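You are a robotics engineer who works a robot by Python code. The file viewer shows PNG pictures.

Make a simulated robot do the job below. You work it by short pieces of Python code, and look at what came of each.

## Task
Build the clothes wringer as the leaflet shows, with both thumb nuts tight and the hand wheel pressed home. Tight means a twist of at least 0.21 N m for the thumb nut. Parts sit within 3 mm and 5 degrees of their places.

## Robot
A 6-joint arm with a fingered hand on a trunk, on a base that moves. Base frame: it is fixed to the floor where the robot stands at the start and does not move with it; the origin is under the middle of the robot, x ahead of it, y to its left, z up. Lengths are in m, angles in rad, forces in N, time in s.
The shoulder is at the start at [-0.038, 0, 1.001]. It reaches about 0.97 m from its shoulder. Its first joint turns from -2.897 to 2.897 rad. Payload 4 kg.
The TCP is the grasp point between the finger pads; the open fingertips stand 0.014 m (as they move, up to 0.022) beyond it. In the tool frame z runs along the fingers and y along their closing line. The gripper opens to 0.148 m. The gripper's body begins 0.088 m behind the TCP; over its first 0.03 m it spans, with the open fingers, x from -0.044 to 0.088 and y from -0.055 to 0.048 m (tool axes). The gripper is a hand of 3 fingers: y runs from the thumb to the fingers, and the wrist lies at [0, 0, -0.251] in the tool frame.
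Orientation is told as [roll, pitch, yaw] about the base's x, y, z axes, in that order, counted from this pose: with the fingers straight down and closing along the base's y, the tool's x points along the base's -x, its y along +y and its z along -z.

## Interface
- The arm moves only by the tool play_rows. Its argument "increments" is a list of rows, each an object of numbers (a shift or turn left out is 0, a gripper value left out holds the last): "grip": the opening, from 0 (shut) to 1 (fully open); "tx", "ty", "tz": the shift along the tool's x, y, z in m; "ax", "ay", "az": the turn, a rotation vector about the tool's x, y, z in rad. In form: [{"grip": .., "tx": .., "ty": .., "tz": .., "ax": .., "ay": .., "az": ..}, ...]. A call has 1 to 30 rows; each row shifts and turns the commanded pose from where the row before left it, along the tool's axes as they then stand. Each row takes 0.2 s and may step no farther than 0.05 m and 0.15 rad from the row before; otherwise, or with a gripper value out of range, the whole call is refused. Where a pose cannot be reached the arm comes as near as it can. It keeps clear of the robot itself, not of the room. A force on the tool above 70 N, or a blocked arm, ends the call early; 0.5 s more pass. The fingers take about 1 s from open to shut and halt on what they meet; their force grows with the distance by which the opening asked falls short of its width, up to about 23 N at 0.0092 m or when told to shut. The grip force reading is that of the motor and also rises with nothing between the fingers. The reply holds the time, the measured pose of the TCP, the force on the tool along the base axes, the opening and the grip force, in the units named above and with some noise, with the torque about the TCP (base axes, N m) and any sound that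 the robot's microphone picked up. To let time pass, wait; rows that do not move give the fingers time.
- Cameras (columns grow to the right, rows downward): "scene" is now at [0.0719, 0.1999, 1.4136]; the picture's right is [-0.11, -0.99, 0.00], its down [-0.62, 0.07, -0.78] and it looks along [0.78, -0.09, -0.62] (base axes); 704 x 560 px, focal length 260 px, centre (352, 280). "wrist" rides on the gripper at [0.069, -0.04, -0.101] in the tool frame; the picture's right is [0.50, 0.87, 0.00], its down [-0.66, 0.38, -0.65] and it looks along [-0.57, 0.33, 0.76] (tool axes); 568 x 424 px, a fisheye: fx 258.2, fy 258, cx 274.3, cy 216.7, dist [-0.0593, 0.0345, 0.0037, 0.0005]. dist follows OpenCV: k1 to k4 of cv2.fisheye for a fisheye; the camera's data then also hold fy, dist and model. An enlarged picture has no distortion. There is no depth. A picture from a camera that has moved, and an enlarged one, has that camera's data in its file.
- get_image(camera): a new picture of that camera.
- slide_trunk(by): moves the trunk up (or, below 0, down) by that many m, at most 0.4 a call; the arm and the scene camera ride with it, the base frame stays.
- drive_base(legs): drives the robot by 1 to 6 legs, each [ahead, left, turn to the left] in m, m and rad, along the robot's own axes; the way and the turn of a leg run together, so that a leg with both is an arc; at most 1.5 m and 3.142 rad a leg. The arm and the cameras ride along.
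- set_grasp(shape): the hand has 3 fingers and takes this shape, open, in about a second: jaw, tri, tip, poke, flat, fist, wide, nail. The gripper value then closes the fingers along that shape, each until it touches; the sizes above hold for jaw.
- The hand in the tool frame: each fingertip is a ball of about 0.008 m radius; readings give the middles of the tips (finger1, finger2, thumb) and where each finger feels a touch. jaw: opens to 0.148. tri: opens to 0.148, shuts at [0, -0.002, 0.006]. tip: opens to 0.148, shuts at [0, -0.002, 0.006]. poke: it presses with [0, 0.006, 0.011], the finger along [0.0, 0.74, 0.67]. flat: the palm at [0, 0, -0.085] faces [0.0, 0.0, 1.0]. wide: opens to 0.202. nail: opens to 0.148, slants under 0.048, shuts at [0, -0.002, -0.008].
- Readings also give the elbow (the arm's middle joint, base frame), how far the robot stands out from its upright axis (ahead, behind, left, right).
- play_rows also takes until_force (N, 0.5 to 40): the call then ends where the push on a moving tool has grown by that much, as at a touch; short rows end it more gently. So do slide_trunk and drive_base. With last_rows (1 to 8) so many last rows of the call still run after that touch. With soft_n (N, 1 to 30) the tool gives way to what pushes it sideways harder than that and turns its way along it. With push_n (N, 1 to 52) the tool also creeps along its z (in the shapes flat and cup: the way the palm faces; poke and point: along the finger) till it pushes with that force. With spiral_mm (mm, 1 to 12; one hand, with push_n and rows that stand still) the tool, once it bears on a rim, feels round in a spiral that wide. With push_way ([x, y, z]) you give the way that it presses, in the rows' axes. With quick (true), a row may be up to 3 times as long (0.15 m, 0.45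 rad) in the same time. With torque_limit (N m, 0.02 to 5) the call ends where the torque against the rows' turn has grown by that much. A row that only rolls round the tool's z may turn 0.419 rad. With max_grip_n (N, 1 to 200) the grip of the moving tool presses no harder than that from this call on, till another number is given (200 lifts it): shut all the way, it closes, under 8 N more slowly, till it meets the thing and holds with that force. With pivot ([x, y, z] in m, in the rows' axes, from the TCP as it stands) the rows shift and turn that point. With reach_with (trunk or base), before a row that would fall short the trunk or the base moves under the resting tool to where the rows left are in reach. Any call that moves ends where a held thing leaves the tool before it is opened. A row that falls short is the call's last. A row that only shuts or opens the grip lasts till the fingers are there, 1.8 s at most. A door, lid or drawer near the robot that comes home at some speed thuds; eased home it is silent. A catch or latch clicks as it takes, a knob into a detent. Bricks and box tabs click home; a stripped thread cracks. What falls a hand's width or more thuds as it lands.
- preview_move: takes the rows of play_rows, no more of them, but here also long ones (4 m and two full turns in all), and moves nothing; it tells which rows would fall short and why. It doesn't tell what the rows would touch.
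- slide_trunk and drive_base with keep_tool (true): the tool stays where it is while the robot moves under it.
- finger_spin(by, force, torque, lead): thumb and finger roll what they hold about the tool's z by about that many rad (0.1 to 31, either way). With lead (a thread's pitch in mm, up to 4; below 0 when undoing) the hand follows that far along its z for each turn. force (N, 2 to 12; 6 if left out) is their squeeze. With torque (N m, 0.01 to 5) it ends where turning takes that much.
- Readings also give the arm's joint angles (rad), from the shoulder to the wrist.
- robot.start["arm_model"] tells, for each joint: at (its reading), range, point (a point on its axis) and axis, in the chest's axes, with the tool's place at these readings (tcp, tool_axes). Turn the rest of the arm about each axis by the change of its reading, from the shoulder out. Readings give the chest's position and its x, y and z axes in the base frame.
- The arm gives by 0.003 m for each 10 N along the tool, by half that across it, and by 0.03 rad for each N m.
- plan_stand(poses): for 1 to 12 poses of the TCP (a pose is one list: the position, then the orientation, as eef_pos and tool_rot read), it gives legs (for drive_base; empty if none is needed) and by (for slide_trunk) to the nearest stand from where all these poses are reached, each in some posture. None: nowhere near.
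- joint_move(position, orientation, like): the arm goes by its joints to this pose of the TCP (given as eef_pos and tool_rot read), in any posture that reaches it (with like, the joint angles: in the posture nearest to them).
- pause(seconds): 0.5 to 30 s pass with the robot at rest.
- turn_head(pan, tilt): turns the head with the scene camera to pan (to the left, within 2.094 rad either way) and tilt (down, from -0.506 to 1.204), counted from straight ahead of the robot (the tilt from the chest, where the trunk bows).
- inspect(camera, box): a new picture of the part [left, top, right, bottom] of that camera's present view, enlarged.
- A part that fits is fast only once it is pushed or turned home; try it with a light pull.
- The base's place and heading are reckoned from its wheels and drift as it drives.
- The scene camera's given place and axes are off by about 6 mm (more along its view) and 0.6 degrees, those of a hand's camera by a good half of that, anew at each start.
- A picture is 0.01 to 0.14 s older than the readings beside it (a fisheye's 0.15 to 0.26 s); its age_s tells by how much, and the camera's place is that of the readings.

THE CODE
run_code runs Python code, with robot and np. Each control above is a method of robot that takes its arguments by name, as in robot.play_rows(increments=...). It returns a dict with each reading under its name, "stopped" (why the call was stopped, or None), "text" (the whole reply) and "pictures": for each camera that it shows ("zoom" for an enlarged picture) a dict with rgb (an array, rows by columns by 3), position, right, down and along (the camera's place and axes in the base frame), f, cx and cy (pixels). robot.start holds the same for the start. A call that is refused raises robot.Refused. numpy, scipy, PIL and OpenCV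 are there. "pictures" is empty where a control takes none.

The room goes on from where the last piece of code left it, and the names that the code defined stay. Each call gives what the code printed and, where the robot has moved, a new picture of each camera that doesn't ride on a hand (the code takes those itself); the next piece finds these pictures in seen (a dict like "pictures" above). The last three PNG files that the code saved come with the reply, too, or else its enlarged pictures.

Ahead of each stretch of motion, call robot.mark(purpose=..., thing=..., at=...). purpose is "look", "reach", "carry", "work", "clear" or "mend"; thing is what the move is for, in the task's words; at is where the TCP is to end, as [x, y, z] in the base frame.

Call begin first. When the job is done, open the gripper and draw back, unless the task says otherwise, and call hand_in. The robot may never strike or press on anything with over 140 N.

Request:
begin()

```text
The code runs in /workdir/runs/start0.
time: 0.0
eef_pos: [0.3034, -0.1668, 1.1684]
tool_rot: [0.0, 0.0, 0.0]
contact_force: [0.0, -0.6, -0.4]
moment: [0.02, 0.0, 0.0]
opening: 0.1478
grasp_force: 0.1
shape: jaw
fingertips: [[0.0708, 0.0408, 0.0055], [-0.0714, 0.0404, 0.0063], [-0.0005, -0.0815, 0.0061]]
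joint angles: [0.586, -0.182, 0.0, 1.567, 0.108, 1.592, -2.145]
elbow: [0.0107, 0.0166, 1.3761]
trunk travel left (down, up): [-0.15, 0.167]
robot x, y, heading: [0.0049, -0.0009, 0.002]
stands out: [0.385, 0.316, 0.344, 0.26]
chest position: [-0.0677, 0.0005, 1.0072]
chest axes: [[0.9806, 0.0, -0.196], [0.0, 1.0, 0.0], [0.196, 0.0, 0.9806]]
head pan, tilt: [-0.112, 0.674]
at 0 s; pictures: scene
```

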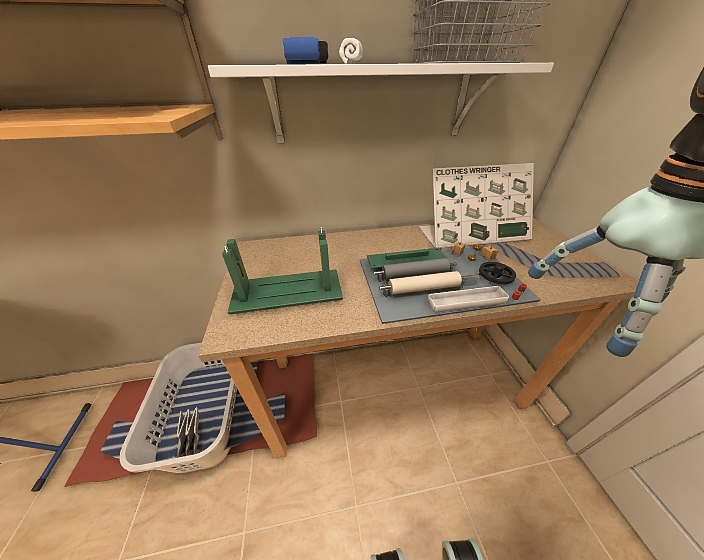

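```python
from PIL import Image
print(robot.start.keys())
print(robot.start['arm_model'])
print(robot.start['text'])
def save(p,name):
    Image.fromarray(p['rgb']).save(name)
r=robot.inspect(camera='scene',box=[425,155,543,255]); z=r['pictures']['zoom']; save(z,'leaf.png'); print({k:v for k,v in z.items() if k!='rgb'},z['rgb'].shape)
r=robot.inspect(camera='scene',box=[350,225,550,335]); z=r['pictures']['zoom']; save(z,'parts.png'); print({k:v for k,v in z.items() if k!='rgb'},z['rgb'].shape)
r=robot.inspect(camera='scene',box=[210,215,360,325]); z=r['pictures']['zoom']; save(z,'frame.png')
```

```text
dict_keys(['stopped', 'text', 'time', 'eef_pos', 'tool_rot', 'contact_force', 'moment', 'opening', 'grasp_force', 'shape', 'fingertips', 'joint angles', 'elbow', 'trunk travel left (down, up)', 'robot x, y, heading', 'stands out', 'chest position', 'chest axes', 'head pan, tilt', 'pictures', 'arm_model'])
{'at': [0.58573, -0.18239, 0.0, 1.56678, 0.10873, 1.59157, -2.14536], 'range': [[-2.86234, 2.86234], [-1.46608, 2.05949], [0.0, 0.0], [0.03491, 2.56563], [-2.86234, 2.86234], [-2.00713, 2.00713], [-3.00197, 3.00197]], 'point': [[0.03, 0.0, -0.1675], [0.03, 0.0, 0.0], [0.013, 0.0113, 0.1105], [0.0046, 0.0169, 0.3751], [0.0893, -0.0393, 0.4329], [0.2817, -0.167, 0.4765], [0.2955, -0.167, 0.4078]], 'axis': [[0.0, 0.0, -1.0], [0.5528, 0.8333, 0.0], [0.0, 0.0, 0.0], [0.5528, 0.8333, 0.0], [0.8189, -0.5433, 0.1852], [0.5328, 0.8395, 0.1067], [0.1963, 0.0, -0.9805]], 'slides': [False, False, False, False, False, False, False], 'tcp': [0.3309, -0.167, 0.2307], 'tool_axes': [[-0.9805, -0.0002, -0.1963], [-0.0002, 1.0, 0.0], [0.1963, 0.0, -0.9805]]}
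time: 0.0
eef_pos: [0.3034, -0.1668, 1.1684]
tool_rot: [0.0, 0.0, 0.0]
contact_force: [0.0, -0.6, -0.4]
moment: [0.02, 0.0, 0.0]
opening: 0.1478
grasp_force: 0.1
shape: jaw
fingertips: [[0.0708, 0.0408, 0.0055], [-0.0714, 0.0404, 0.0063], [-0.0005, -0.0815, 0.0061]]
joint angles: [0.586, -0.182, 0.0, 1.567, 0.108, 1.592, -2.145]
elbow: [0.0107, 0.0166, 1.3761]
trunk travel left (down, up): [-0.15, 0.167]
robot x, y, heading: [0.0049, -0.0009, 0.002]
stands out: [0.385, 0.316, 0.344, 0.26]
chest position: [-0.0677, 0.0005, 1.0072]
chest axes: [[0.9806, 0.0, -0.196], [0.0, 1.0, 0.0], [0.196, 0.0, 0.9806]]
head pan, tilt: [-0.112, 0.674]
{'position': array([0.0719, 0.1999, 1.4136]), 'right': array([-0.1112, -0.9938,  0.    ]), 'down': array([-0.6197,  0.0693, -0.7818]), 'along': array([ 0.7769, -0.0869, -0.6236]), 'f': 1455.3, 'cx': -387.2, 'cy': 700.0, 'age_s': 0.025} (560, 704, 3)
{'position': array([0.0719, 0.1999, 1.4136]), 'right': array([-0.1112, -0.9938,  0.    ]), 'down': array([-0.6197,  0.0693, -0.7818]), 'along': array([ 0.7769, -0.0869, -0.6236]), 'f': 914.8, 'cx': 7.0, 'cy': 280.0, 'age_s': 0.025} (560, 704, 3)
at 0 s; pictures: leaf.png, parts.png, frame.png
```

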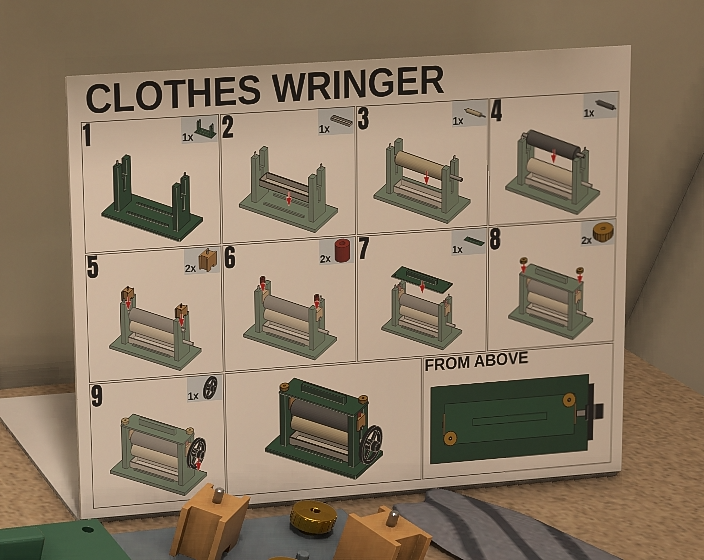

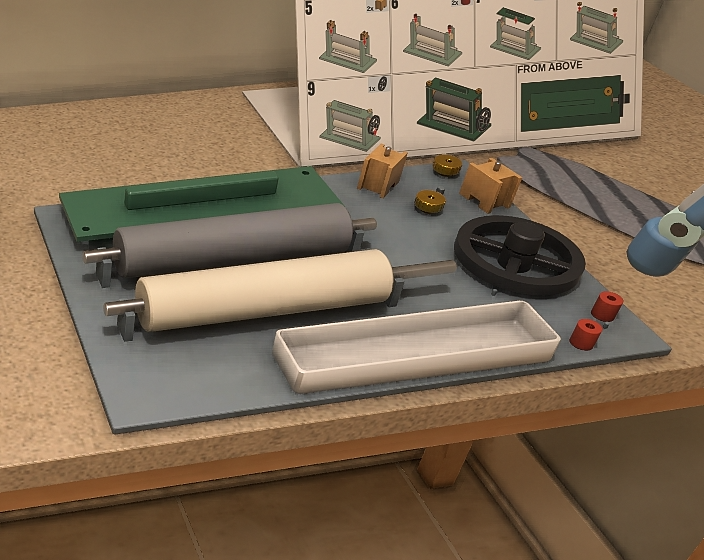

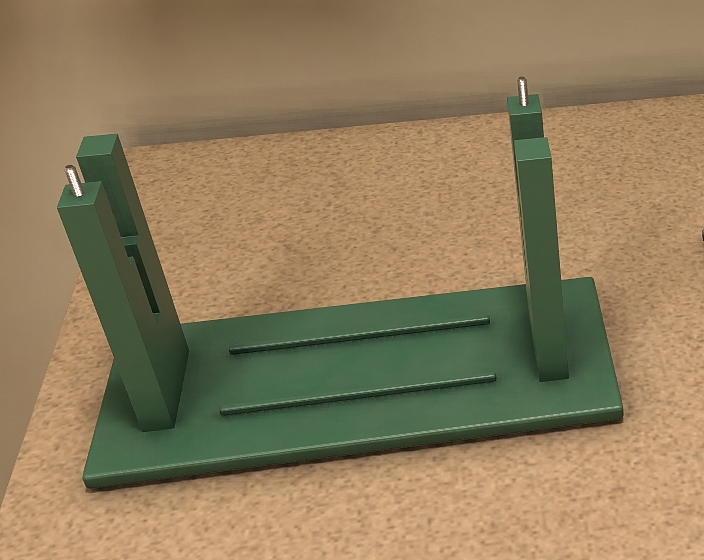

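```python
def zoom(box,name,cam='scene'):
    r=robot.inspect(camera=cam,box=list(box)); z=r['pictures']['zoom']; save(z,name); return z
zoom([434,168,488,224],'a.png');zoom([480,166,534,222],'b.png');zoom([434,205,534,250],'c.png');
```

```text
at 0 s; pictures: a.png, b.png, c.png
```

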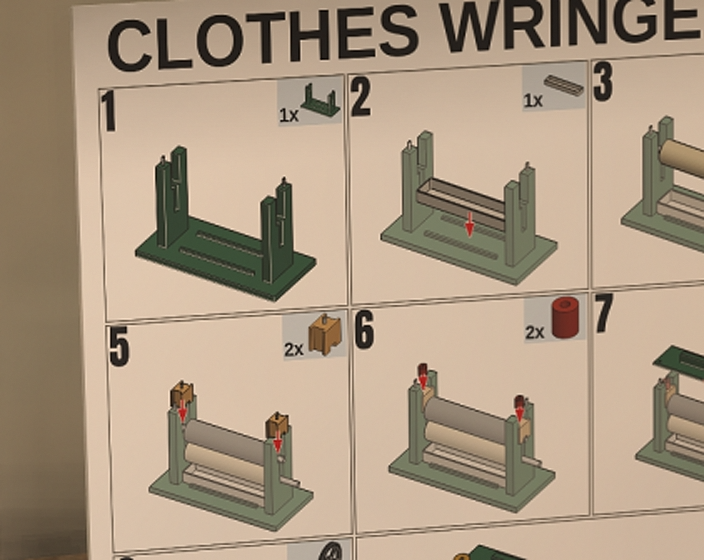

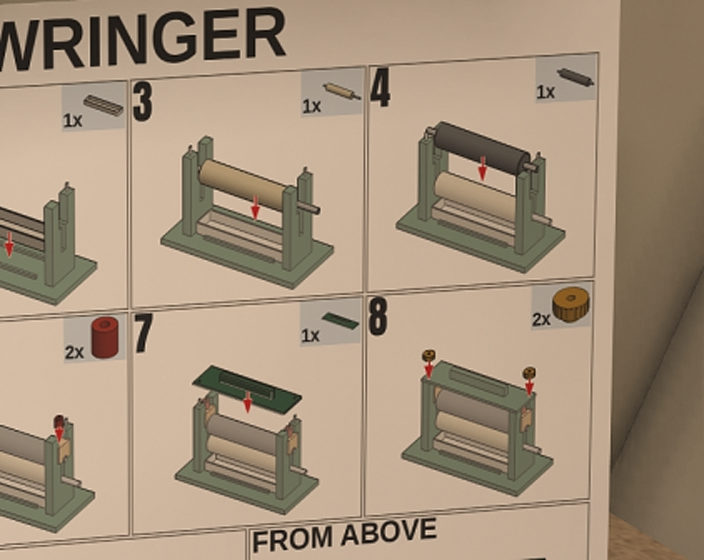

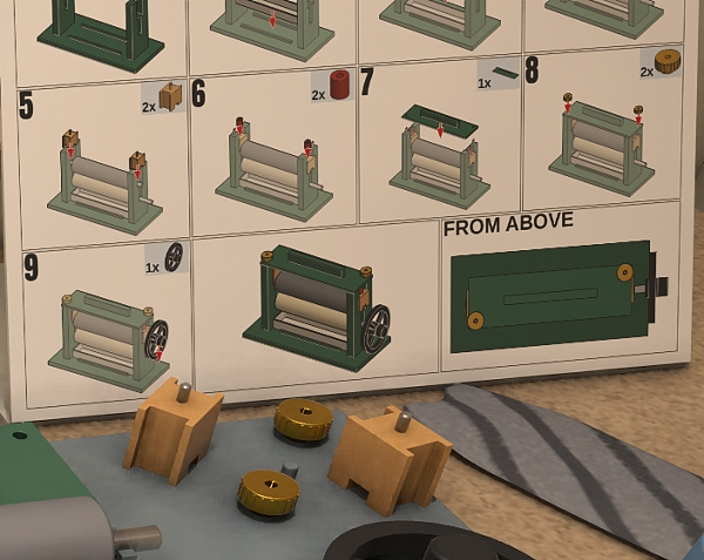

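```python
zoom([445,232,505,277],'a.png');zoom([472,252,535,305],'b.png');zoom([362,245,432,305],'c.png');
```

```text
at 0 s; pictures: a.png, b.png, c.png
```

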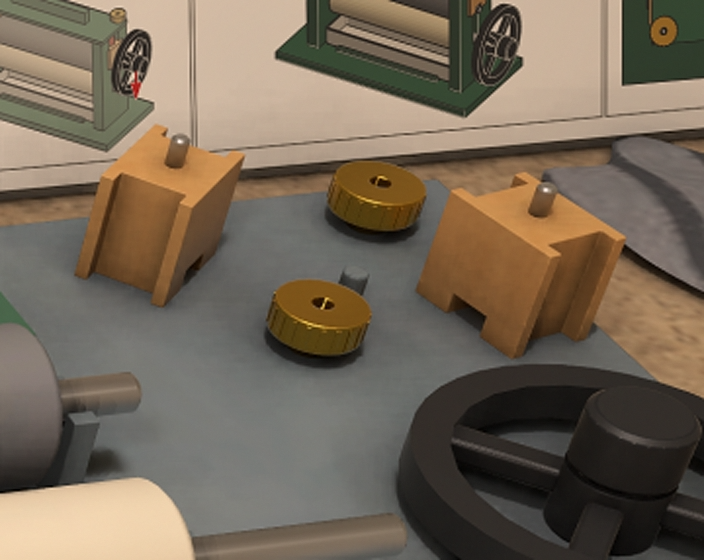

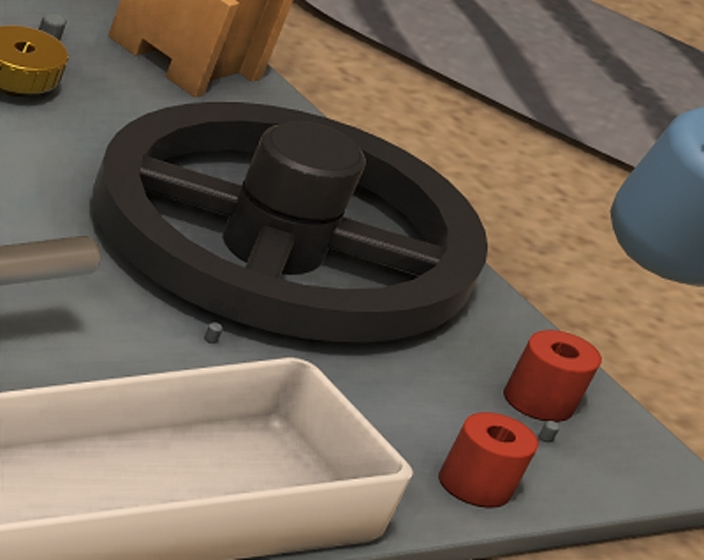

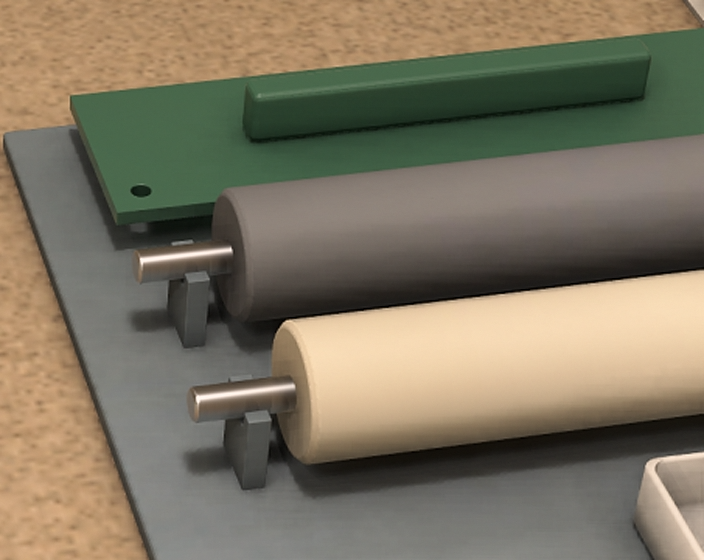

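```python
zoom([215,232,275,312],'a.png');zoom([434,220,500,248],'b.png');zoom([420,250,490,310],'c.png');
```

```text
at 0 s; pictures: a.png, b.png, c.png
```

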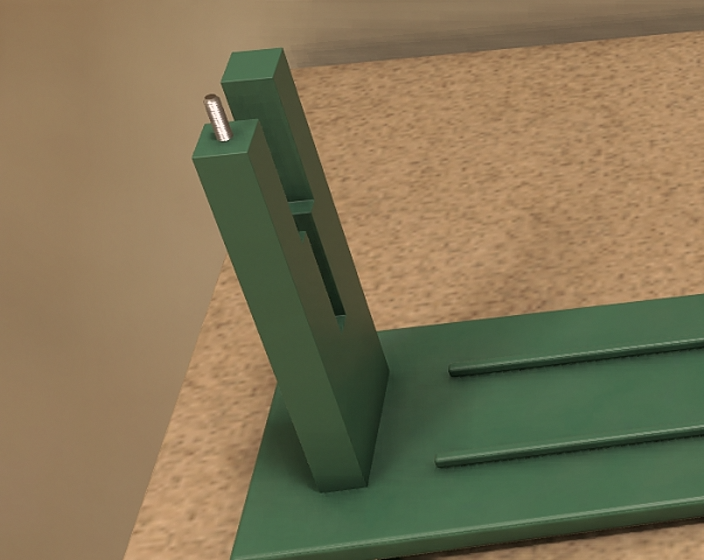

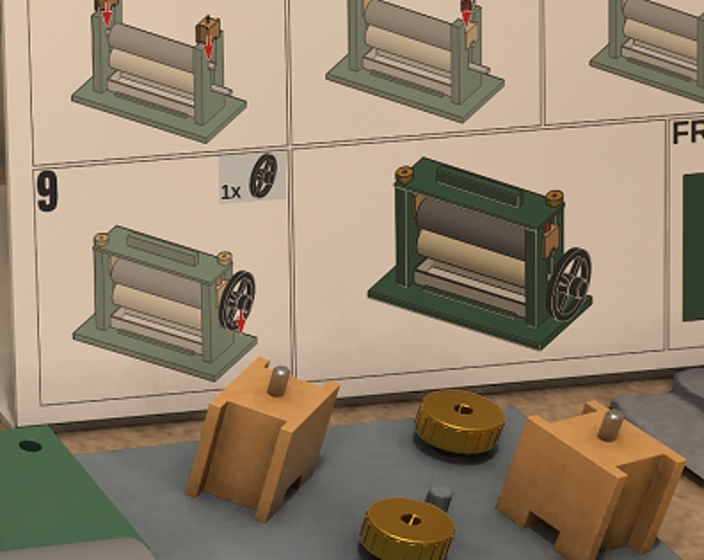

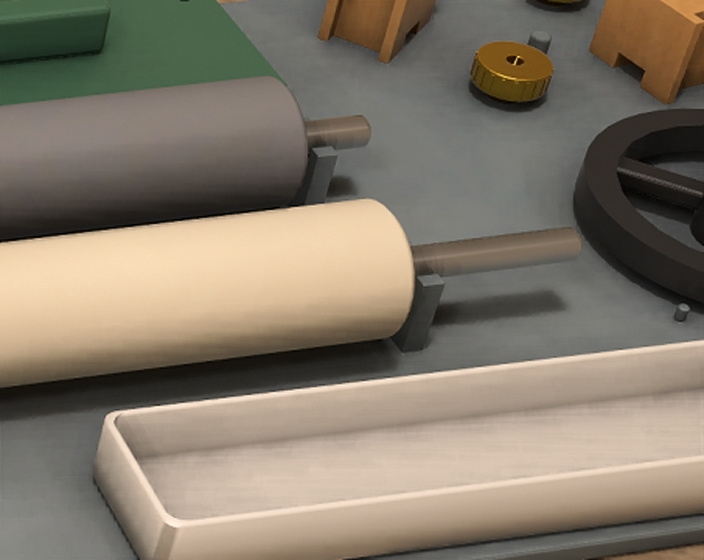

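```python
S0=robot.start['pictures']['scene']
print({k:v for k,v in S0.items() if k!='rgb'})
def ray(p,u,v):
    if p.get('model')=='fisheye' or 'dist' in p:
        import cv2
        K=np.array([[p['f'],0,p['cx']],[0,p['fy'],p['cy']],[0,0,1.]])
        x,y=cv2.fisheye.undistortPoints(np.array([[[u,v]]],float),K,np.array(p['dist'],float))[0,0]
    else:
        x=(u-p['cx'])/p['f']; y=(v-p['cy'])/p['f']
    d=np.array(p['along'])+x*np.array(p['right'])+y*np.array(p['down'])
    return np.array(p['position']),d/np.linalg.norm(d)
def onz(p,u,v,z):
    o,d=ray(p,u,v); return o+d*(z-o[2])/d[2]
za=zoom([190,335,320,465],'a.png'); zb=zoom([490,270,660,420],'b.png')
print(onz(S0,280,456,0),onz(S0,523,407,0),onz(S0,283,366,0),onz(S0,477,338,0))
for z in (0.7,0.75,0.8,0.85):
    print(z,[onz(S0,*q,z).round(3) for q in [(199,355),(236,243),(640,290),(535,218)]])
```

```text
{'position': array([0.0719, 0.1999, 1.4136]), 'right': array([-0.1112, -0.9938,  0.    ]), 'down': array([-0.6197,  0.0693, -0.7818]), 'along': array([ 0.7769, -0.0869, -0.6236]), 'f': 259.9, 'cx': 352.0, 'cy': 280.0, 'age_s': 0.025}
[5.47653795e-01 4.88426860e-01 2.22044605e-16] [ 0.63547033 -0.793787    0.        ] [1.03539914 0.52013174 0.        ] [ 1.1083161  -0.77325176  0.        ]
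0.7 [array([0.629, 0.635, 0.7  ]), array([1.346, 0.683, 0.7  ]), array([ 0.759, -1.094,  0.7  ]), array([ 1.454, -1.111,  0.7  ])]
0.75 [array([0.59 , 0.605, 0.75 ]), array([1.257, 0.649, 0.75 ]), array([ 0.711, -1.004,  0.75 ]), array([ 1.357, -1.019,  0.75 ])]
0.8 [array([0.551, 0.574, 0.8  ]), array([1.168, 0.615, 0.8  ]), array([ 0.663, -0.913,  0.8  ]), array([ 1.26 , -0.928,  0.8  ])]
0.85 [array([0.512, 0.544, 0.85 ]), array([1.078, 0.581, 0.85 ]), array([ 0.615, -0.822,  0.85 ]), array([ 1.163, -0.836,  0.85 ])]
at 0 s; pictures: a.png, b.png
```

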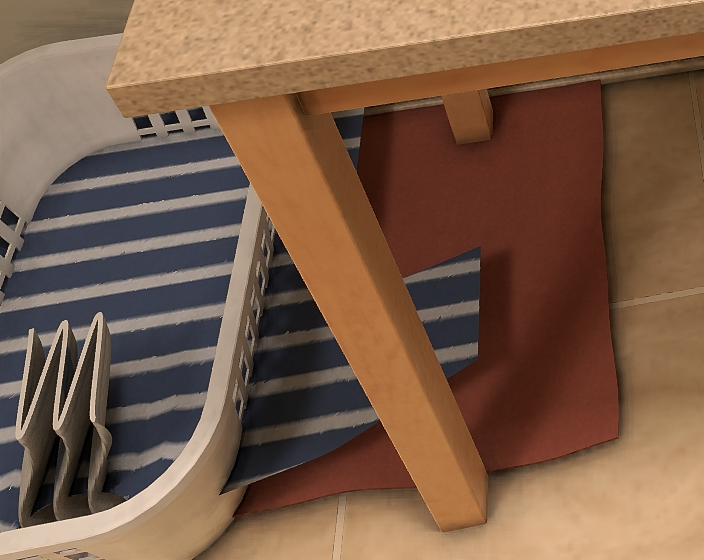

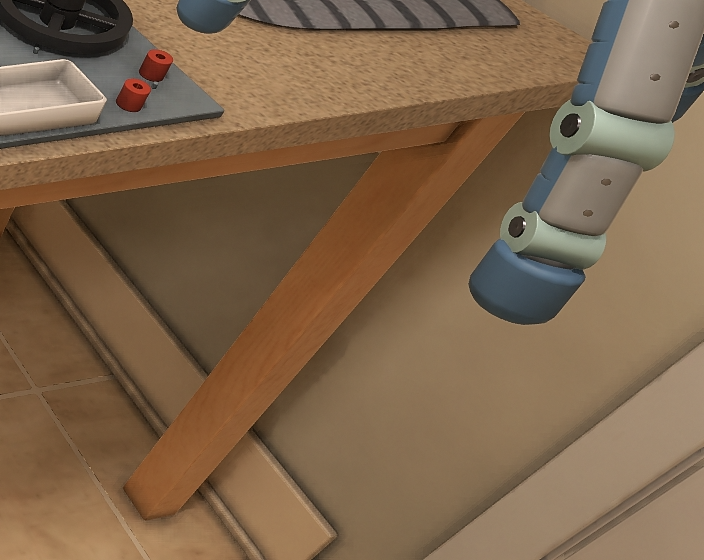

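```python
zt=0.845
pts={'baseFL':(228,313,0),'baseFR':(342.5,299,0),'baseBR':(336,269,0.012),'tray':(468,296,0.02),'rollL':(425,283,0.035),'rollU':(417,268,0.035),'top':(407,256,0.03),'blk1':(459,246,0.035),'blk2':(490,250,0.035),'nut1':(472,256,0.015),'nut2':(477,247,0.015),'wheel':(498.5,266,0.04),'red1':(517,293,0.025),'red2':(523,285,0.025),'matFL':(382,323,0),'matFR':(540,300,0),'leafL':(436,247,0),'leafR':(532,239,0)}
P0={k:onz(S0,u,v,zt+h) for k,(u,v,h) in pts.items()}
for k in P0: print(k,P0[k].round(3))
poses=[list(P0[k])+[0,0,-1.5] for k in ['tray','blk1','blk2','nut2','wheel','red2']]+[[0.66,0.45,1.1,0,0,-1.5],[0.66,0.45,0.88,0,0,-1.5]]
print(robot.plan_stand(poses=[[float(x) for x in p] for p in poses]))
```

```text
baseFL [0.663 0.511 0.845]
baseFR [0.686 0.162 0.845]
baseBR [0.835 0.173 0.857]
tray [ 0.635 -0.23   0.865]
rollL [ 0.695 -0.108  0.88 ]
rollU [ 0.778 -0.108  0.88 ]
top [ 0.864 -0.097  0.875]
blk1 [ 0.903 -0.317  0.88 ]
blk2 [ 0.862 -0.423  0.88 ]
nut1 [ 0.858 -0.354  0.86 ]
nut2 [ 0.919 -0.406  0.86 ]
wheel [ 0.752 -0.392  0.885]
red1 [ 0.626 -0.386  0.87 ]
red2 [ 0.661 -0.429  0.87 ]
matFL [0.571 0.056 0.845]
matFR [ 0.611 -0.466  0.845]
leafL [ 0.961 -0.252  0.845]
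leafR [ 0.978 -0.694  0.845]
{'stopped': None, 'text': 'legs: [[0.525, 0.0, 0.0], [0.0, 0.0, 0.262]]\nby: 0.0', 'legs': [[0.525, 0.0, 0.0], [0.0, 0.0, 0.262]], 'by': 0.0, 'pictures': {}}
at 0 s; pictures: scene
```

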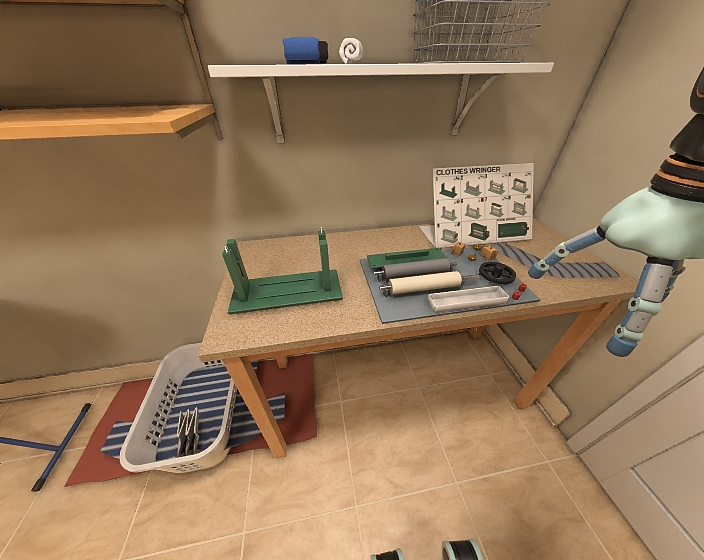

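```python
r=robot.get_image(camera='wrist'); W0=r['pictures']['wrist']; print({k:v for k,v in W0.items() if k!='rgb'})
Image.fromarray(W0['rgb']).resize((1136,848),Image.LANCZOS).save('w.png')
zoom([340,490,520,560],'a.png');
```

```text
{'position': array([ 0.234 , -0.2062,  1.2679]), 'right': array([-0.5001,  0.8659, -0.002 ]), 'down': array([0.6541, 0.3794, 0.6543]), 'along': array([ 0.5674,  0.3259, -0.7562]), 'f': 258.2, 'cx': 274.3, 'cy': 216.7, 'fy': 258.0, 'dist': array([-0.0593,  0.0345,  0.0037,  0.0005]), 'model': 'fisheye', 'age_s': 0.199}
at 0 s; pictures: w.png, a.png
```

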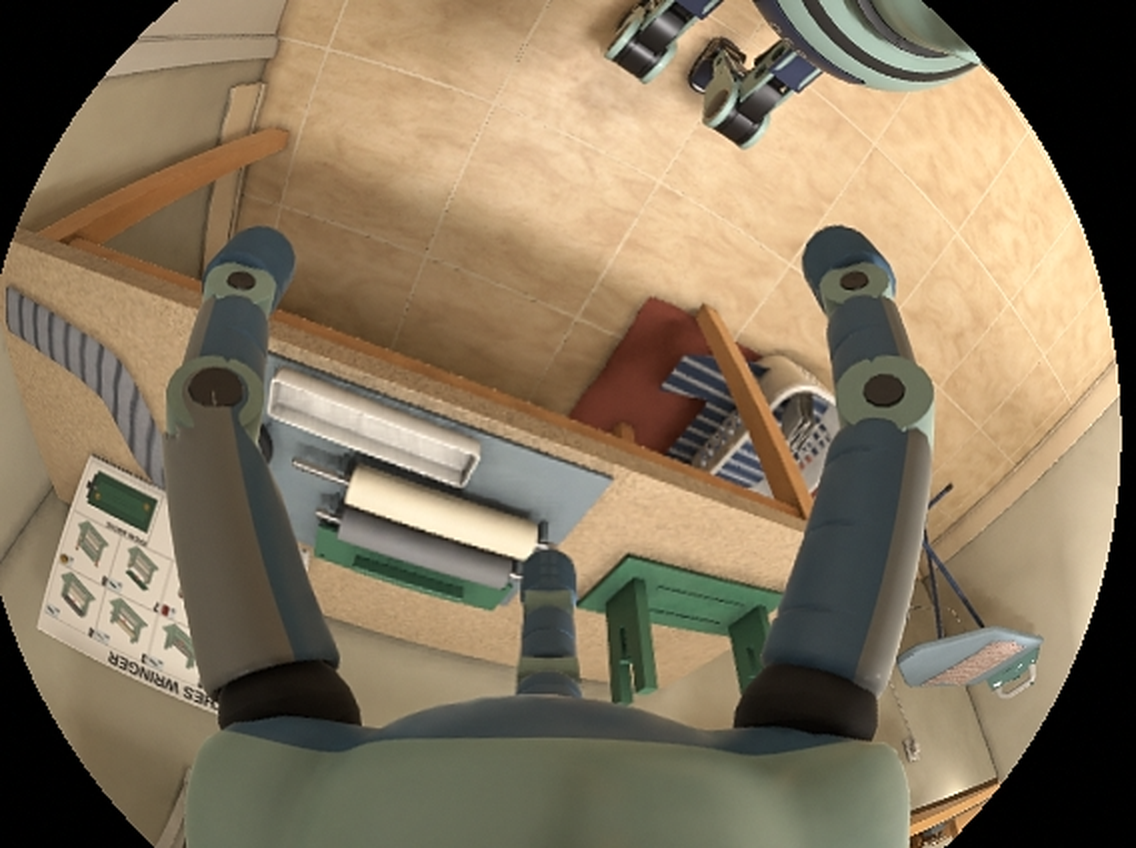

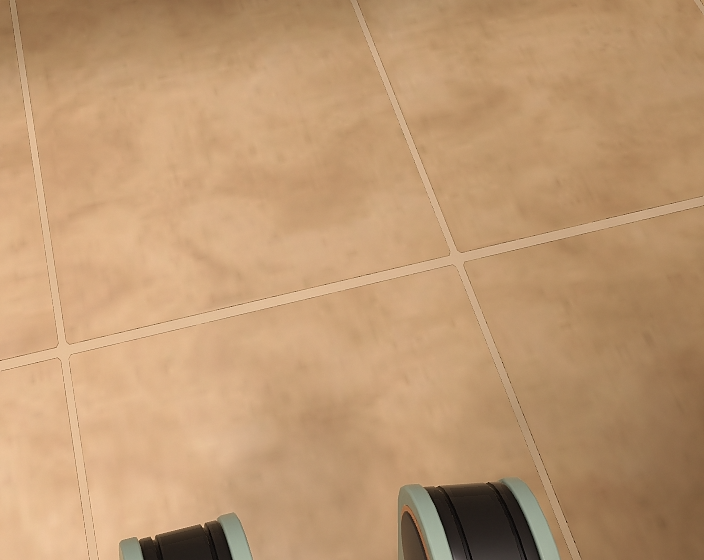

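```python
def tri(obs):
    A=np.zeros((3,3));b=np.zeros(3);R=[]
    for p,u,v in obs:
        o,d=ray(p,u,v); M=np.eye(3)-np.outer(d,d); A+=M;b+=M@o;R.append((o,M))
    x=np.linalg.solve(A,b); return x,[round(float(np.linalg.norm(M@(x-o))),4) for o,M in R]
def proj(p,X):
    X=np.atleast_2d(X)-np.array(p['position']); c=np.stack([X@np.array(p['right']),X@np.array(p['down']),X@np.array(p['along'])],1)
    if 'dist' in p:
        r=np.hypot(c[:,0],c[:,1]); th=np.arctan2(r,c[:,2]); k=p['dist']; td=th*(1+k[0]*th**2+k[1]*th**4+k[2]*th**6+k[3]*th**8)
        return np.stack([p['cx']+p['f']*td*c[:,0]/r,p['cy']+p['fy']*td*c[:,1]/r],1)
    return np.stack([p['cx']+p['f']*c[:,0]/c[:,2],p['cy']+p['f']*c[:,1]/c[:,2]],1)
print(tri([(S0,382,322),(W0,612/2,478/2)]))
print(tri([(S0,342.5,296),(W0,628/2,556/2)]))
print(tri([(S0,337,269),(W0,580/2,604/2)]))
print('knee',tri([(S0,462,548),(W0,640/2,62/2)]),tri([(S0,387,556),(W0,735/2,128/2)]))
print('floor',onz(W0,706/2,306/2,0),onz(W0,285/2,135/2,0))
from scipy.spatial.transform import Rotation as Rot
AM=robot.start['arm_model']
def fk_chest(q):
    R=np.eye(3);t=np.zeros(3);pts=[]
    for i in range(7):
        a=np.array(AM['axis'][i]);p=np.array(AM['point'][i])
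        pts.append(R@p+t)
        if np.linalg.norm(a)<0.5: continue
        Ri=Rot.from_rotvec(a/np.linalg.norm(a)*(q[i]-AM['at'][i])).as_matrix()
        t=t+R@(p-Ri@p); R=R@Ri
    return R@np.array(AM['tcp'])+t, R@np.array(AM['tool_axes']).T, pts
R0=np.diag([-1.,1,-1])
def rpy2R(rpy): return Rot.from_euler('xyz',rpy).as_matrix()@R0
def R2rpy(R): return Rot.from_matrix(R@R0.T).as_euler('xyz')
p,R,pts=fk_chest(AM['at']); C=np.array(robot.start['chest axes']).T; c0=np.array(robot.start['chest position'])
print(C@p+c0,(C@R).round(3),[ (C@x+c0).round(3) for x in pts])
```

```text
(array([0.55626116, 0.06105013, 0.866837  ]), [0.0002, 0.0002])
(array([0.66534898, 0.16279487, 0.87421044]), [0.002, 0.002])
(array([0.79699156, 0.17086239, 0.88047811]), [0.0034, 0.0034])
knee (array([ 0.13877754, -0.10028421,  0.42387387]), [0.0043, 0.0043]) (array([0.14243574, 0.09742556, 0.40648757]), [0.0015, 0.0015])
floor [0.5523118  0.48609073 0.        ] [ 0.6468673 -0.7523561  0.       ]
[ 0.30199774 -0.1665      1.16856802] [[-1. -0.  0.]
 [-0.  1.  0.]
 [-0.  0. -1.]] [array([-0.071,  0.   ,  0.837]), array([-0.038,  0.   ,  1.001]), array([-0.033,  0.012,  1.113]), array([0.01 , 0.017, 1.374]), array([ 0.105, -0.039,  1.414]), array([ 0.302, -0.166,  1.419]), array([ 0.302, -0.166,  1.349])]
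at 0 s; pictures: none, as the robot has not moved
```

```python
zt=0.862
pts0={'baseFL':(228,313,0),'baseFR':(342.5,299,0),'baseBR':(336,269,0.012),'tray':(468,296,0.02),'rollL':(425,283,0.035),'rollU':(417,268,0.035),'top':(407,256,0.03),'blk1':(459,246,0.035),'blk2':(490,250,0.035),'nut1':(472,256,0.015),'nut2':(477,247,0.015),'wheel':(498.5,266,0.04),'red1':(517,293,0.025),'red2':(523,285,0.025),'matFL':(382,323,0),'matFR':(540,300,0),'leafL':(436,247,0),'leafR':(532,239,0),'tabFL':(199,351,0),'tabFR':(636,286,0)}
P0={k:onz(S0,u,v,zt+h) for k,(u,v,h) in pts0.items()}
for k in P0: print(k,P0[k].round(3))
for z in (0.6,0.7,0.8,0.9): print(z,[onz(W0,u/2,v/2,z).round(3) for u,v in [(780,38),(830,72),(880,89),(940,84)]])
ZF=zoom([210,215,360,325],'frame.png')
# front-left post: foot front edge, top front edge
a=onz(ZF,141,431,zt+0.012); b=onz(ZF,173,428,zt+0.012); c=onz(ZF,540,381,zt+0.012); d=onz(ZF,568,378,zt+0.012); e=onz(ZF,189,349,zt+0.012)
print(a,b,c,d,e)
for z in (1.02,1.04,1.06,1.08): print(z,onz(ZF,59,207,z).round(3),onz(ZF,94,203,z).round(3),onz(ZF,518,160,z).round(3),onz(ZF,551,157,z).round(3))
```

```text
baseFL [0.645 0.502 0.862]
baseFR [0.668 0.163 0.862]
baseBR [0.812 0.174 0.874]
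tray [ 0.617 -0.217  0.882]
rollL [ 0.675 -0.098  0.897]
rollU [ 0.756 -0.098  0.897]
top [ 0.839 -0.087  0.892]
blk1 [ 0.877 -0.301  0.897]
blk2 [ 0.836 -0.403  0.897]
nut1 [ 0.834 -0.337  0.877]
nut2 [ 0.893 -0.387  0.877]
wheel [ 0.73  -0.373  0.902]
red1 [ 0.609 -0.368  0.887]
red2 [ 0.642 -0.41   0.887]
matFL [0.557 0.061 0.862]
matFR [ 0.595 -0.446  0.862]
leafL [ 0.934 -0.239  0.862]
leafR [ 0.951 -0.667  0.862]
tabFL [0.515 0.541 0.862]
tabFR [ 0.623 -0.807  0.862]
0.6 [array([0.017, 0.004, 0.6  ]), array([0.004, 0.087, 0.6  ]), array([-0.035,  0.162,  0.6  ]), array([-0.122,  0.236,  0.6  ])]
0.7 [array([ 0.05 , -0.027,  0.7  ]), array([0.039, 0.043, 0.7  ]), array([0.005, 0.107, 0.7  ]), array([-0.069,  0.17 ,  0.7  ])]
0.8 [array([ 0.082, -0.059,  0.8  ]), array([ 0.073, -0.001,  0.8  ]), array([0.045, 0.052, 0.8  ]), array([-0.016,  0.103,  0.8  ])]
0.9 [array([ 0.115, -0.09 ,  0.9  ]), array([ 0.107, -0.045,  0.9  ]), array([ 0.086, -0.003,  0.9  ]), array([0.038, 0.037, 0.9  ])]
[0.67527829 0.47128226 0.874     ] [0.67587166 0.45146933 0.874     ] [0.6956596  0.21567528 0.874     ] [0.69664146 0.19682547 0.874     ] [0.75655141 0.45661567 0.874     ]
1.02 [0.715 0.489 1.02 ] [0.717 0.469 1.02 ] [0.739 0.219 1.02 ] [0.74  0.198 1.02 ]
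1.04 [0.682 0.474 1.04 ] [0.684 0.456 1.04 ] [0.705 0.218 1.04 ] [0.706 0.198 1.04 ]
1.06 [0.65  0.459 1.06 ] [0.652 0.442 1.06 ] [0.671 0.217 1.06 ] [0.672 0.198 1.06 ]
1.08 [0.617 0.445 1.08 ] [0.619 0.428 1.08 ] [0.637 0.216 1.08 ] [0.638 0.198 1.08 ]
at 0 s; pictures: frame.png
```

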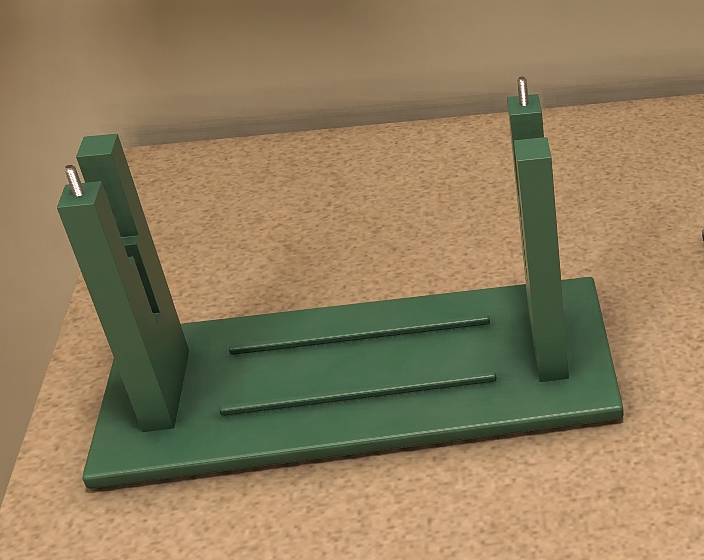

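```python
robot.mark(purpose='reach',thing='drip tray (stand at the table)',at=[0.69,-0.197,1.268])
r=robot.slide_trunk(by=0.10); print(r['text'])
r=robot.drive_base(legs=[[0.385,-0.03,0.0]]); print(r['text'])
r=robot.turn_head(pan=-0.25,tilt=1.05); print(r['text'])
ST=r
```

```text
time: 1.8
eef_pos: [0.3015, -0.1667, 1.2668]
tool_rot: [0.0, -0.002, 0.0]
contact_force: [0.0, 1.7, 0.4]
moment: [0.0, 0.02, 0.0]
opening: 0.1478
grasp_force: 0.2
shape: jaw
fingertips: [[0.0708, 0.0408, 0.0055], [-0.0714, 0.0404, 0.0063], [-0.0005, -0.0815, 0.0061]]
joint angles: [0.564, -0.162, 0.0, 1.574, 0.082, 1.597, -2.128]
elbow: [0.0072, 0.0126, 1.4676]
trunk travel left (down, up): [-0.25, 0.067]
robot x, y, heading: [0.0049, -0.0009, 0.002]
stands out: [0.384, 0.294, 0.344, 0.26]
chest position: [-0.0604, 0.0006, 1.1013]
chest axes: [[0.9881, 0.0, -0.154], [0.0, 1.0, 0.0], [0.154, 0.0, 0.9881]]
head pan, tilt: [-0.112, 0.674]
time: 4.6
eef_pos: [0.6993, -0.2023, 1.2683]
tool_rot: [0.0, 0.0, -0.005]
contact_force: [1.0, 0.7, 0.4]
moment: [-0.02, 0.02, 0.01]
opening: 0.1478
grasp_force: 0.0
shape: jaw
fingertips: [[0.0708, 0.0408, 0.0055], [-0.0714, 0.0404, 0.0063], [-0.0005, -0.0815, 0.0061]]
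joint angles: [0.564, -0.162, 0.0, 1.574, 0.084, 1.597, -2.128]
elbow: [0.4043, -0.0196, 1.4701]
trunk travel left (down, up): [-0.249, 0.068]
robot x, y, heading: [0.3957, -0.0331, -0.004]
stands out: [0.386, 0.293, 0.344, 0.26]
chest position: [0.3353, -0.0344, 1.1018]
chest axes: [[0.9879, -0.0042, -0.1551], [0.0042, 1.0, 0.0], [0.1551, -0.0006, 0.9879]]
head pan, tilt: [-0.112, 0.674]
time: 5.8
eef_pos: [0.6991, -0.2023, 1.2684]
tool_rot: [0.0, 0.0, -0.005]
contact_force: [-0.3, 0.2, 0.6]
moment: [-0.01, -0.04, 0.03]
opening: 0.1478
grasp_force: 0.0
shape: jaw
fingertips: [[0.0708, 0.0408, 0.0055], [-0.0714, 0.0404, 0.0063], [-0.0005, -0.0815, 0.0061]]
joint angles: [0.564, -0.162, 0.0, 1.573, 0.084, 1.597, -2.128]
elbow: [0.4043, -0.0196, 1.4701]
trunk travel left (down, up): [-0.249, 0.068]
robot x, y, heading: [0.396, -0.0331, -0.004]
stands out: [0.385, 0.293, 0.347, 0.26]
chest position: [0.3352, -0.0345, 1.1017]
chest axes: [[0.988, -0.0042, -0.1547], [0.0042, 1.0, 0.0], [0.1547, -0.0007, 0.988]]
head pan, tilt: [-0.251, 1.051]
at 6 s; pictures: scene
```

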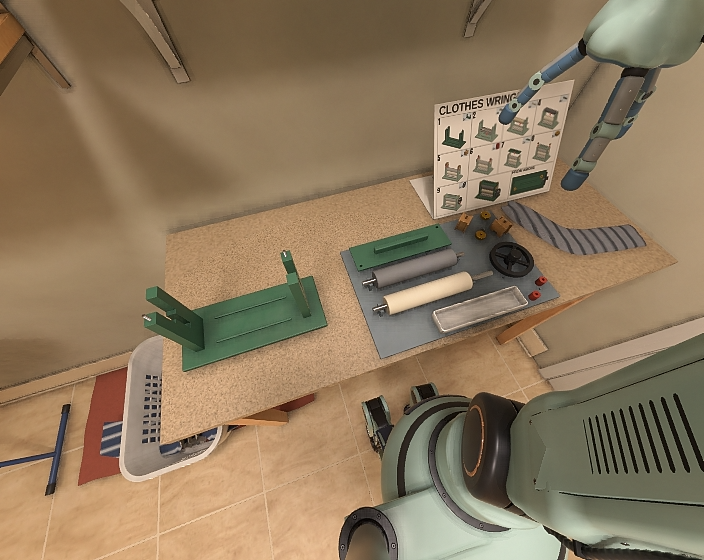

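```python
S1=seen['scene']; print({k:v for k,v in S1.items() if k!='rgb'})
Z={}
Z['f1']=zoom([135,275,255,375],'a.png'); Z['f2']=zoom([225,240,345,345],'b.png')
r=robot.get_image(camera='wrist'); W1=r['pictures']['wrist']; print({k:v for k,v in W1.items() if k!='rgb'})
Image.fromarray(W1['rgb']).resize((1136,848),Image.LANCZOS).save('w.png')
```

```text
{'position': array([0.4384, 0.1584, 1.4801]), 'right': array([-0.252 , -0.9677,  0.    ]), 'down': array([-0.8401,  0.2188, -0.4964]), 'along': array([ 0.4803, -0.1251, -0.8681]), 'f': 259.9, 'cx': 352.0, 'cy': 280.0, 'age_s': 0.045}
{'position': array([ 0.6298, -0.2433,  1.3687]), 'right': array([-4.963e-01,  8.682e-01, -5.000e-04]), 'down': array([0.6569, 0.3758, 0.6537]), 'along': array([ 0.5676,  0.3241, -0.7568]), 'f': 258.2, 'cx': 274.3, 'cy': 216.7, 'fy': 258.0, 'dist': array([-0.0593,  0.0345,  0.0037,  0.0005]), 'model': 'fisheye', 'age_s': 0.218}
at 6 s; pictures: a.png, b.png, w.png
```

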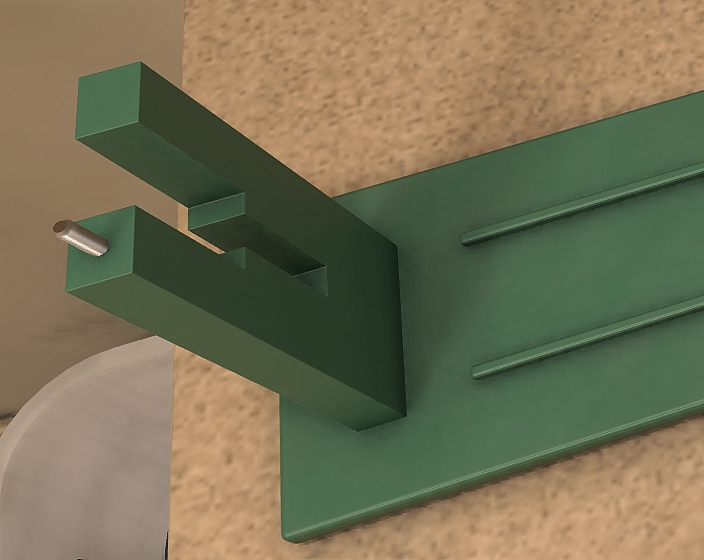

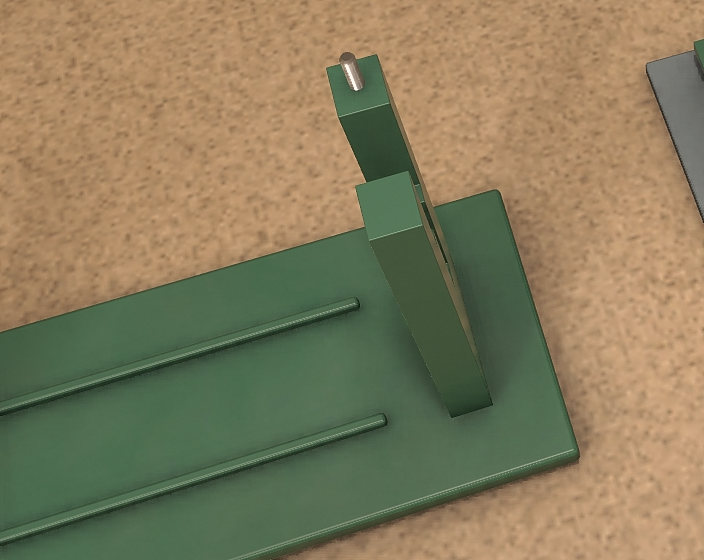

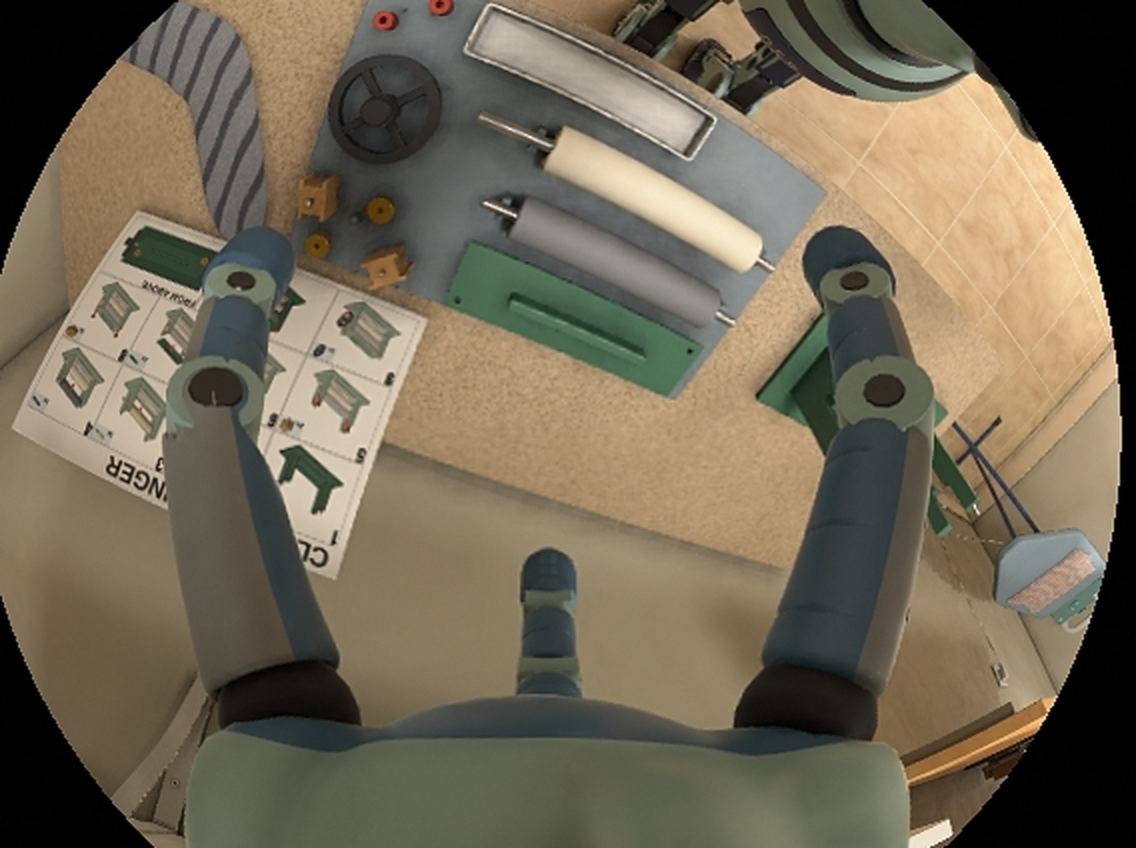

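```python
Z['tray']=zoom([425,260,550,350],'a.png'); Z['roll']=zoom([345,215,500,325],'b.png'); Z['small']=zoom([448,195,548,285],'c.png')
```

```text
at 6 s; pictures: a.png, b.png, c.png
```

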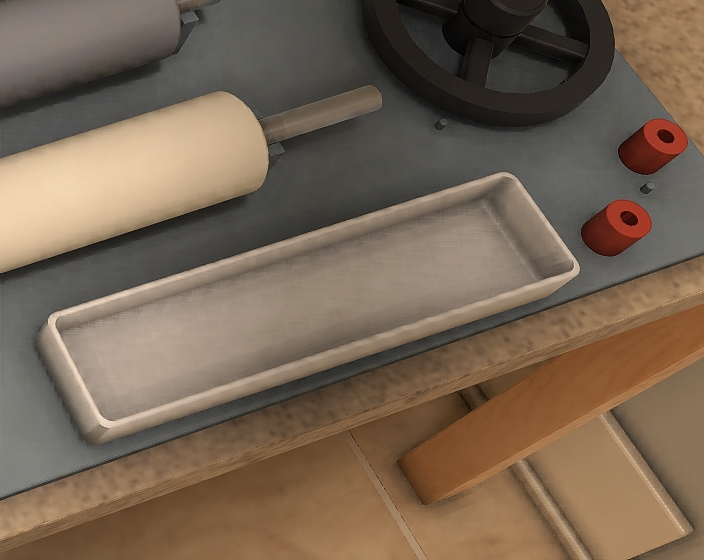

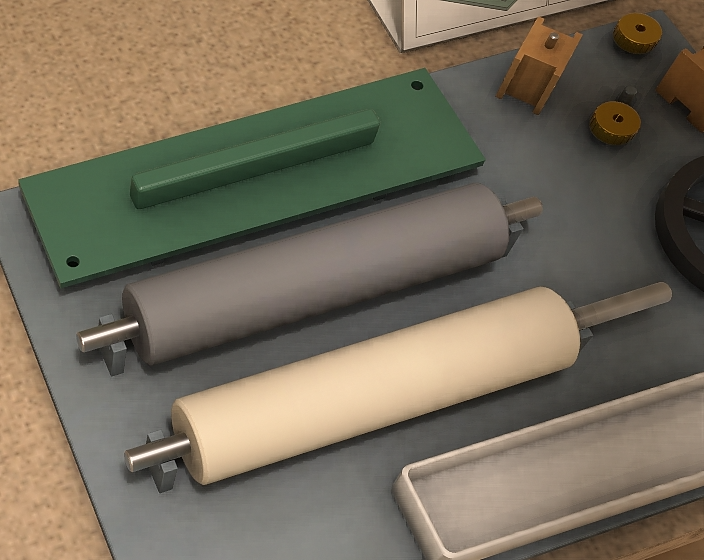

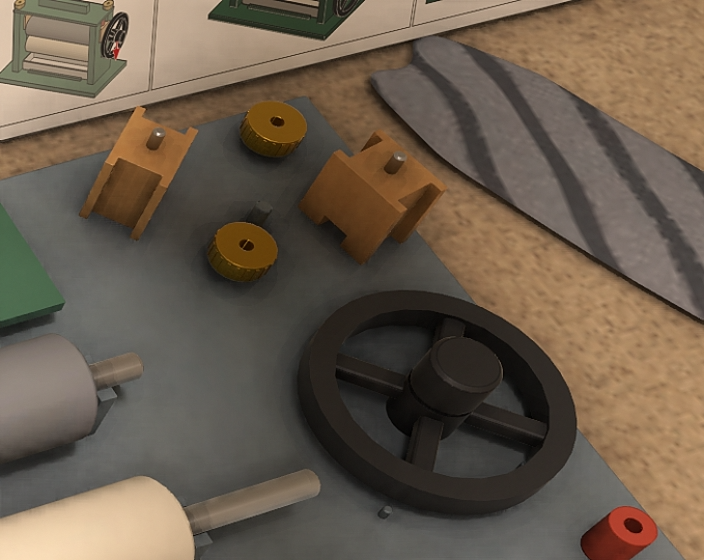

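```python
Z['axle']=zoom([462,258,502,290],'a.png'); Z['waxle']=zoom([228,45,298,115],'b.png','wrist'); zoom([436,165,556,220],'c.png');
```

```text
at 6 s; pictures: a.png, b.png, c.png
```

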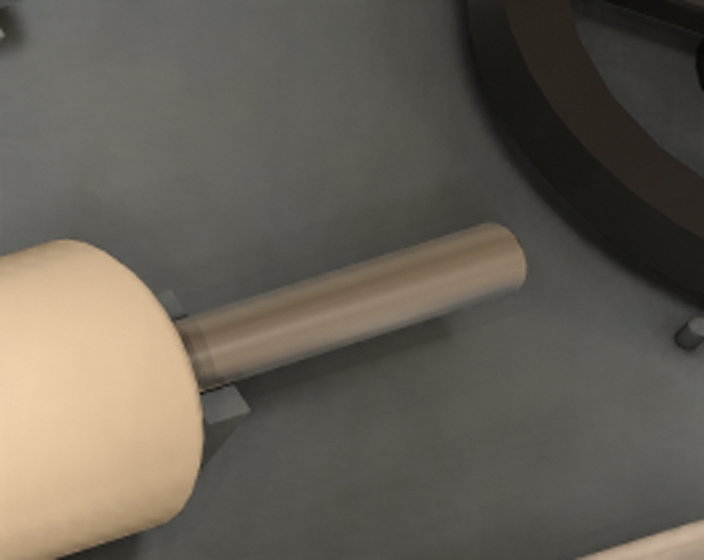

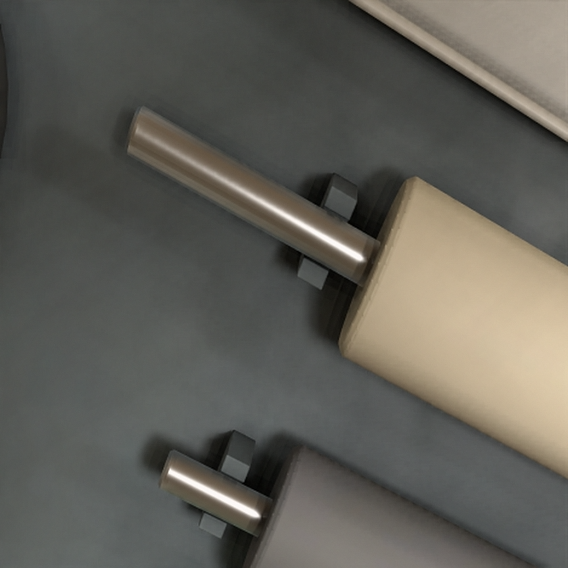

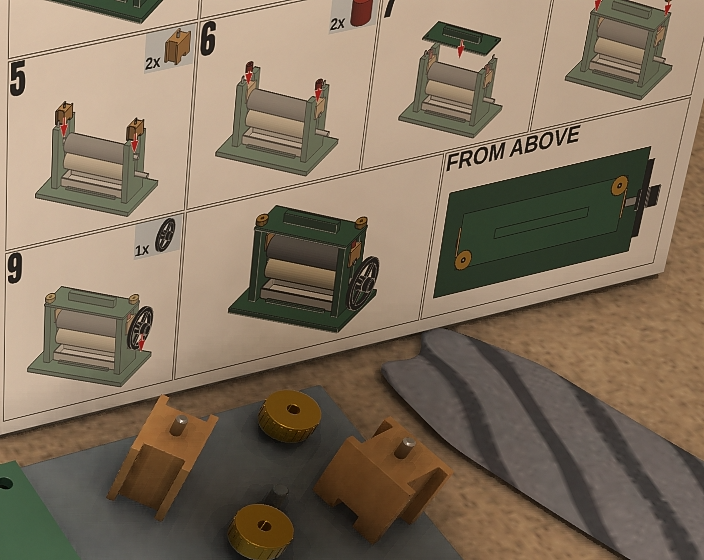

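```python
Z['w1small']=zoom([135,75,225,165],'a.png','wrist'); Z['w1top']=zoom([215,95,375,210],'b.png','wrist'); Z['w1red']=zoom([160,0,270,90],'c.png','wrist')
for k in ['w1small','w1top','w1red']: print({a:b for a,b in Z[k].items() if a!='rgb'})
```

```text
{'position': array([ 0.6298, -0.2433,  1.3687]), 'right': array([-4.963e-01,  8.682e-01, -5.000e-04]), 'down': array([0.6569, 0.3758, 0.6537]), 'along': array([ 0.5676,  0.3241, -0.7568]), 'f': 1114.6, 'cx': 785.5, 'cy': 798.4, 'age_s': 0.218}
{'position': array([ 0.6298, -0.2433,  1.3687]), 'right': array([-4.963e-01,  8.682e-01, -5.000e-04]), 'down': array([0.6569, 0.3758, 0.6537]), 'along': array([ 0.5676,  0.3241, -0.7568]), 'f': 794.1, 'cx': 204.6, 'cy': 513.9, 'age_s': 0.218}
{'position': array([ 0.6298, -0.2433,  1.3687]), 'right': array([-4.963e-01,  8.682e-01, -5.000e-04]), 'down': array([0.6569, 0.3758, 0.6537]), 'along': array([ 0.5676,  0.3241, -0.7568]), 'f': 757.8, 'cx': 548.9, 'cy': 979.2, 'age_s': 0.218}
at 6 s; pictures: a.png, b.png, c.png
```

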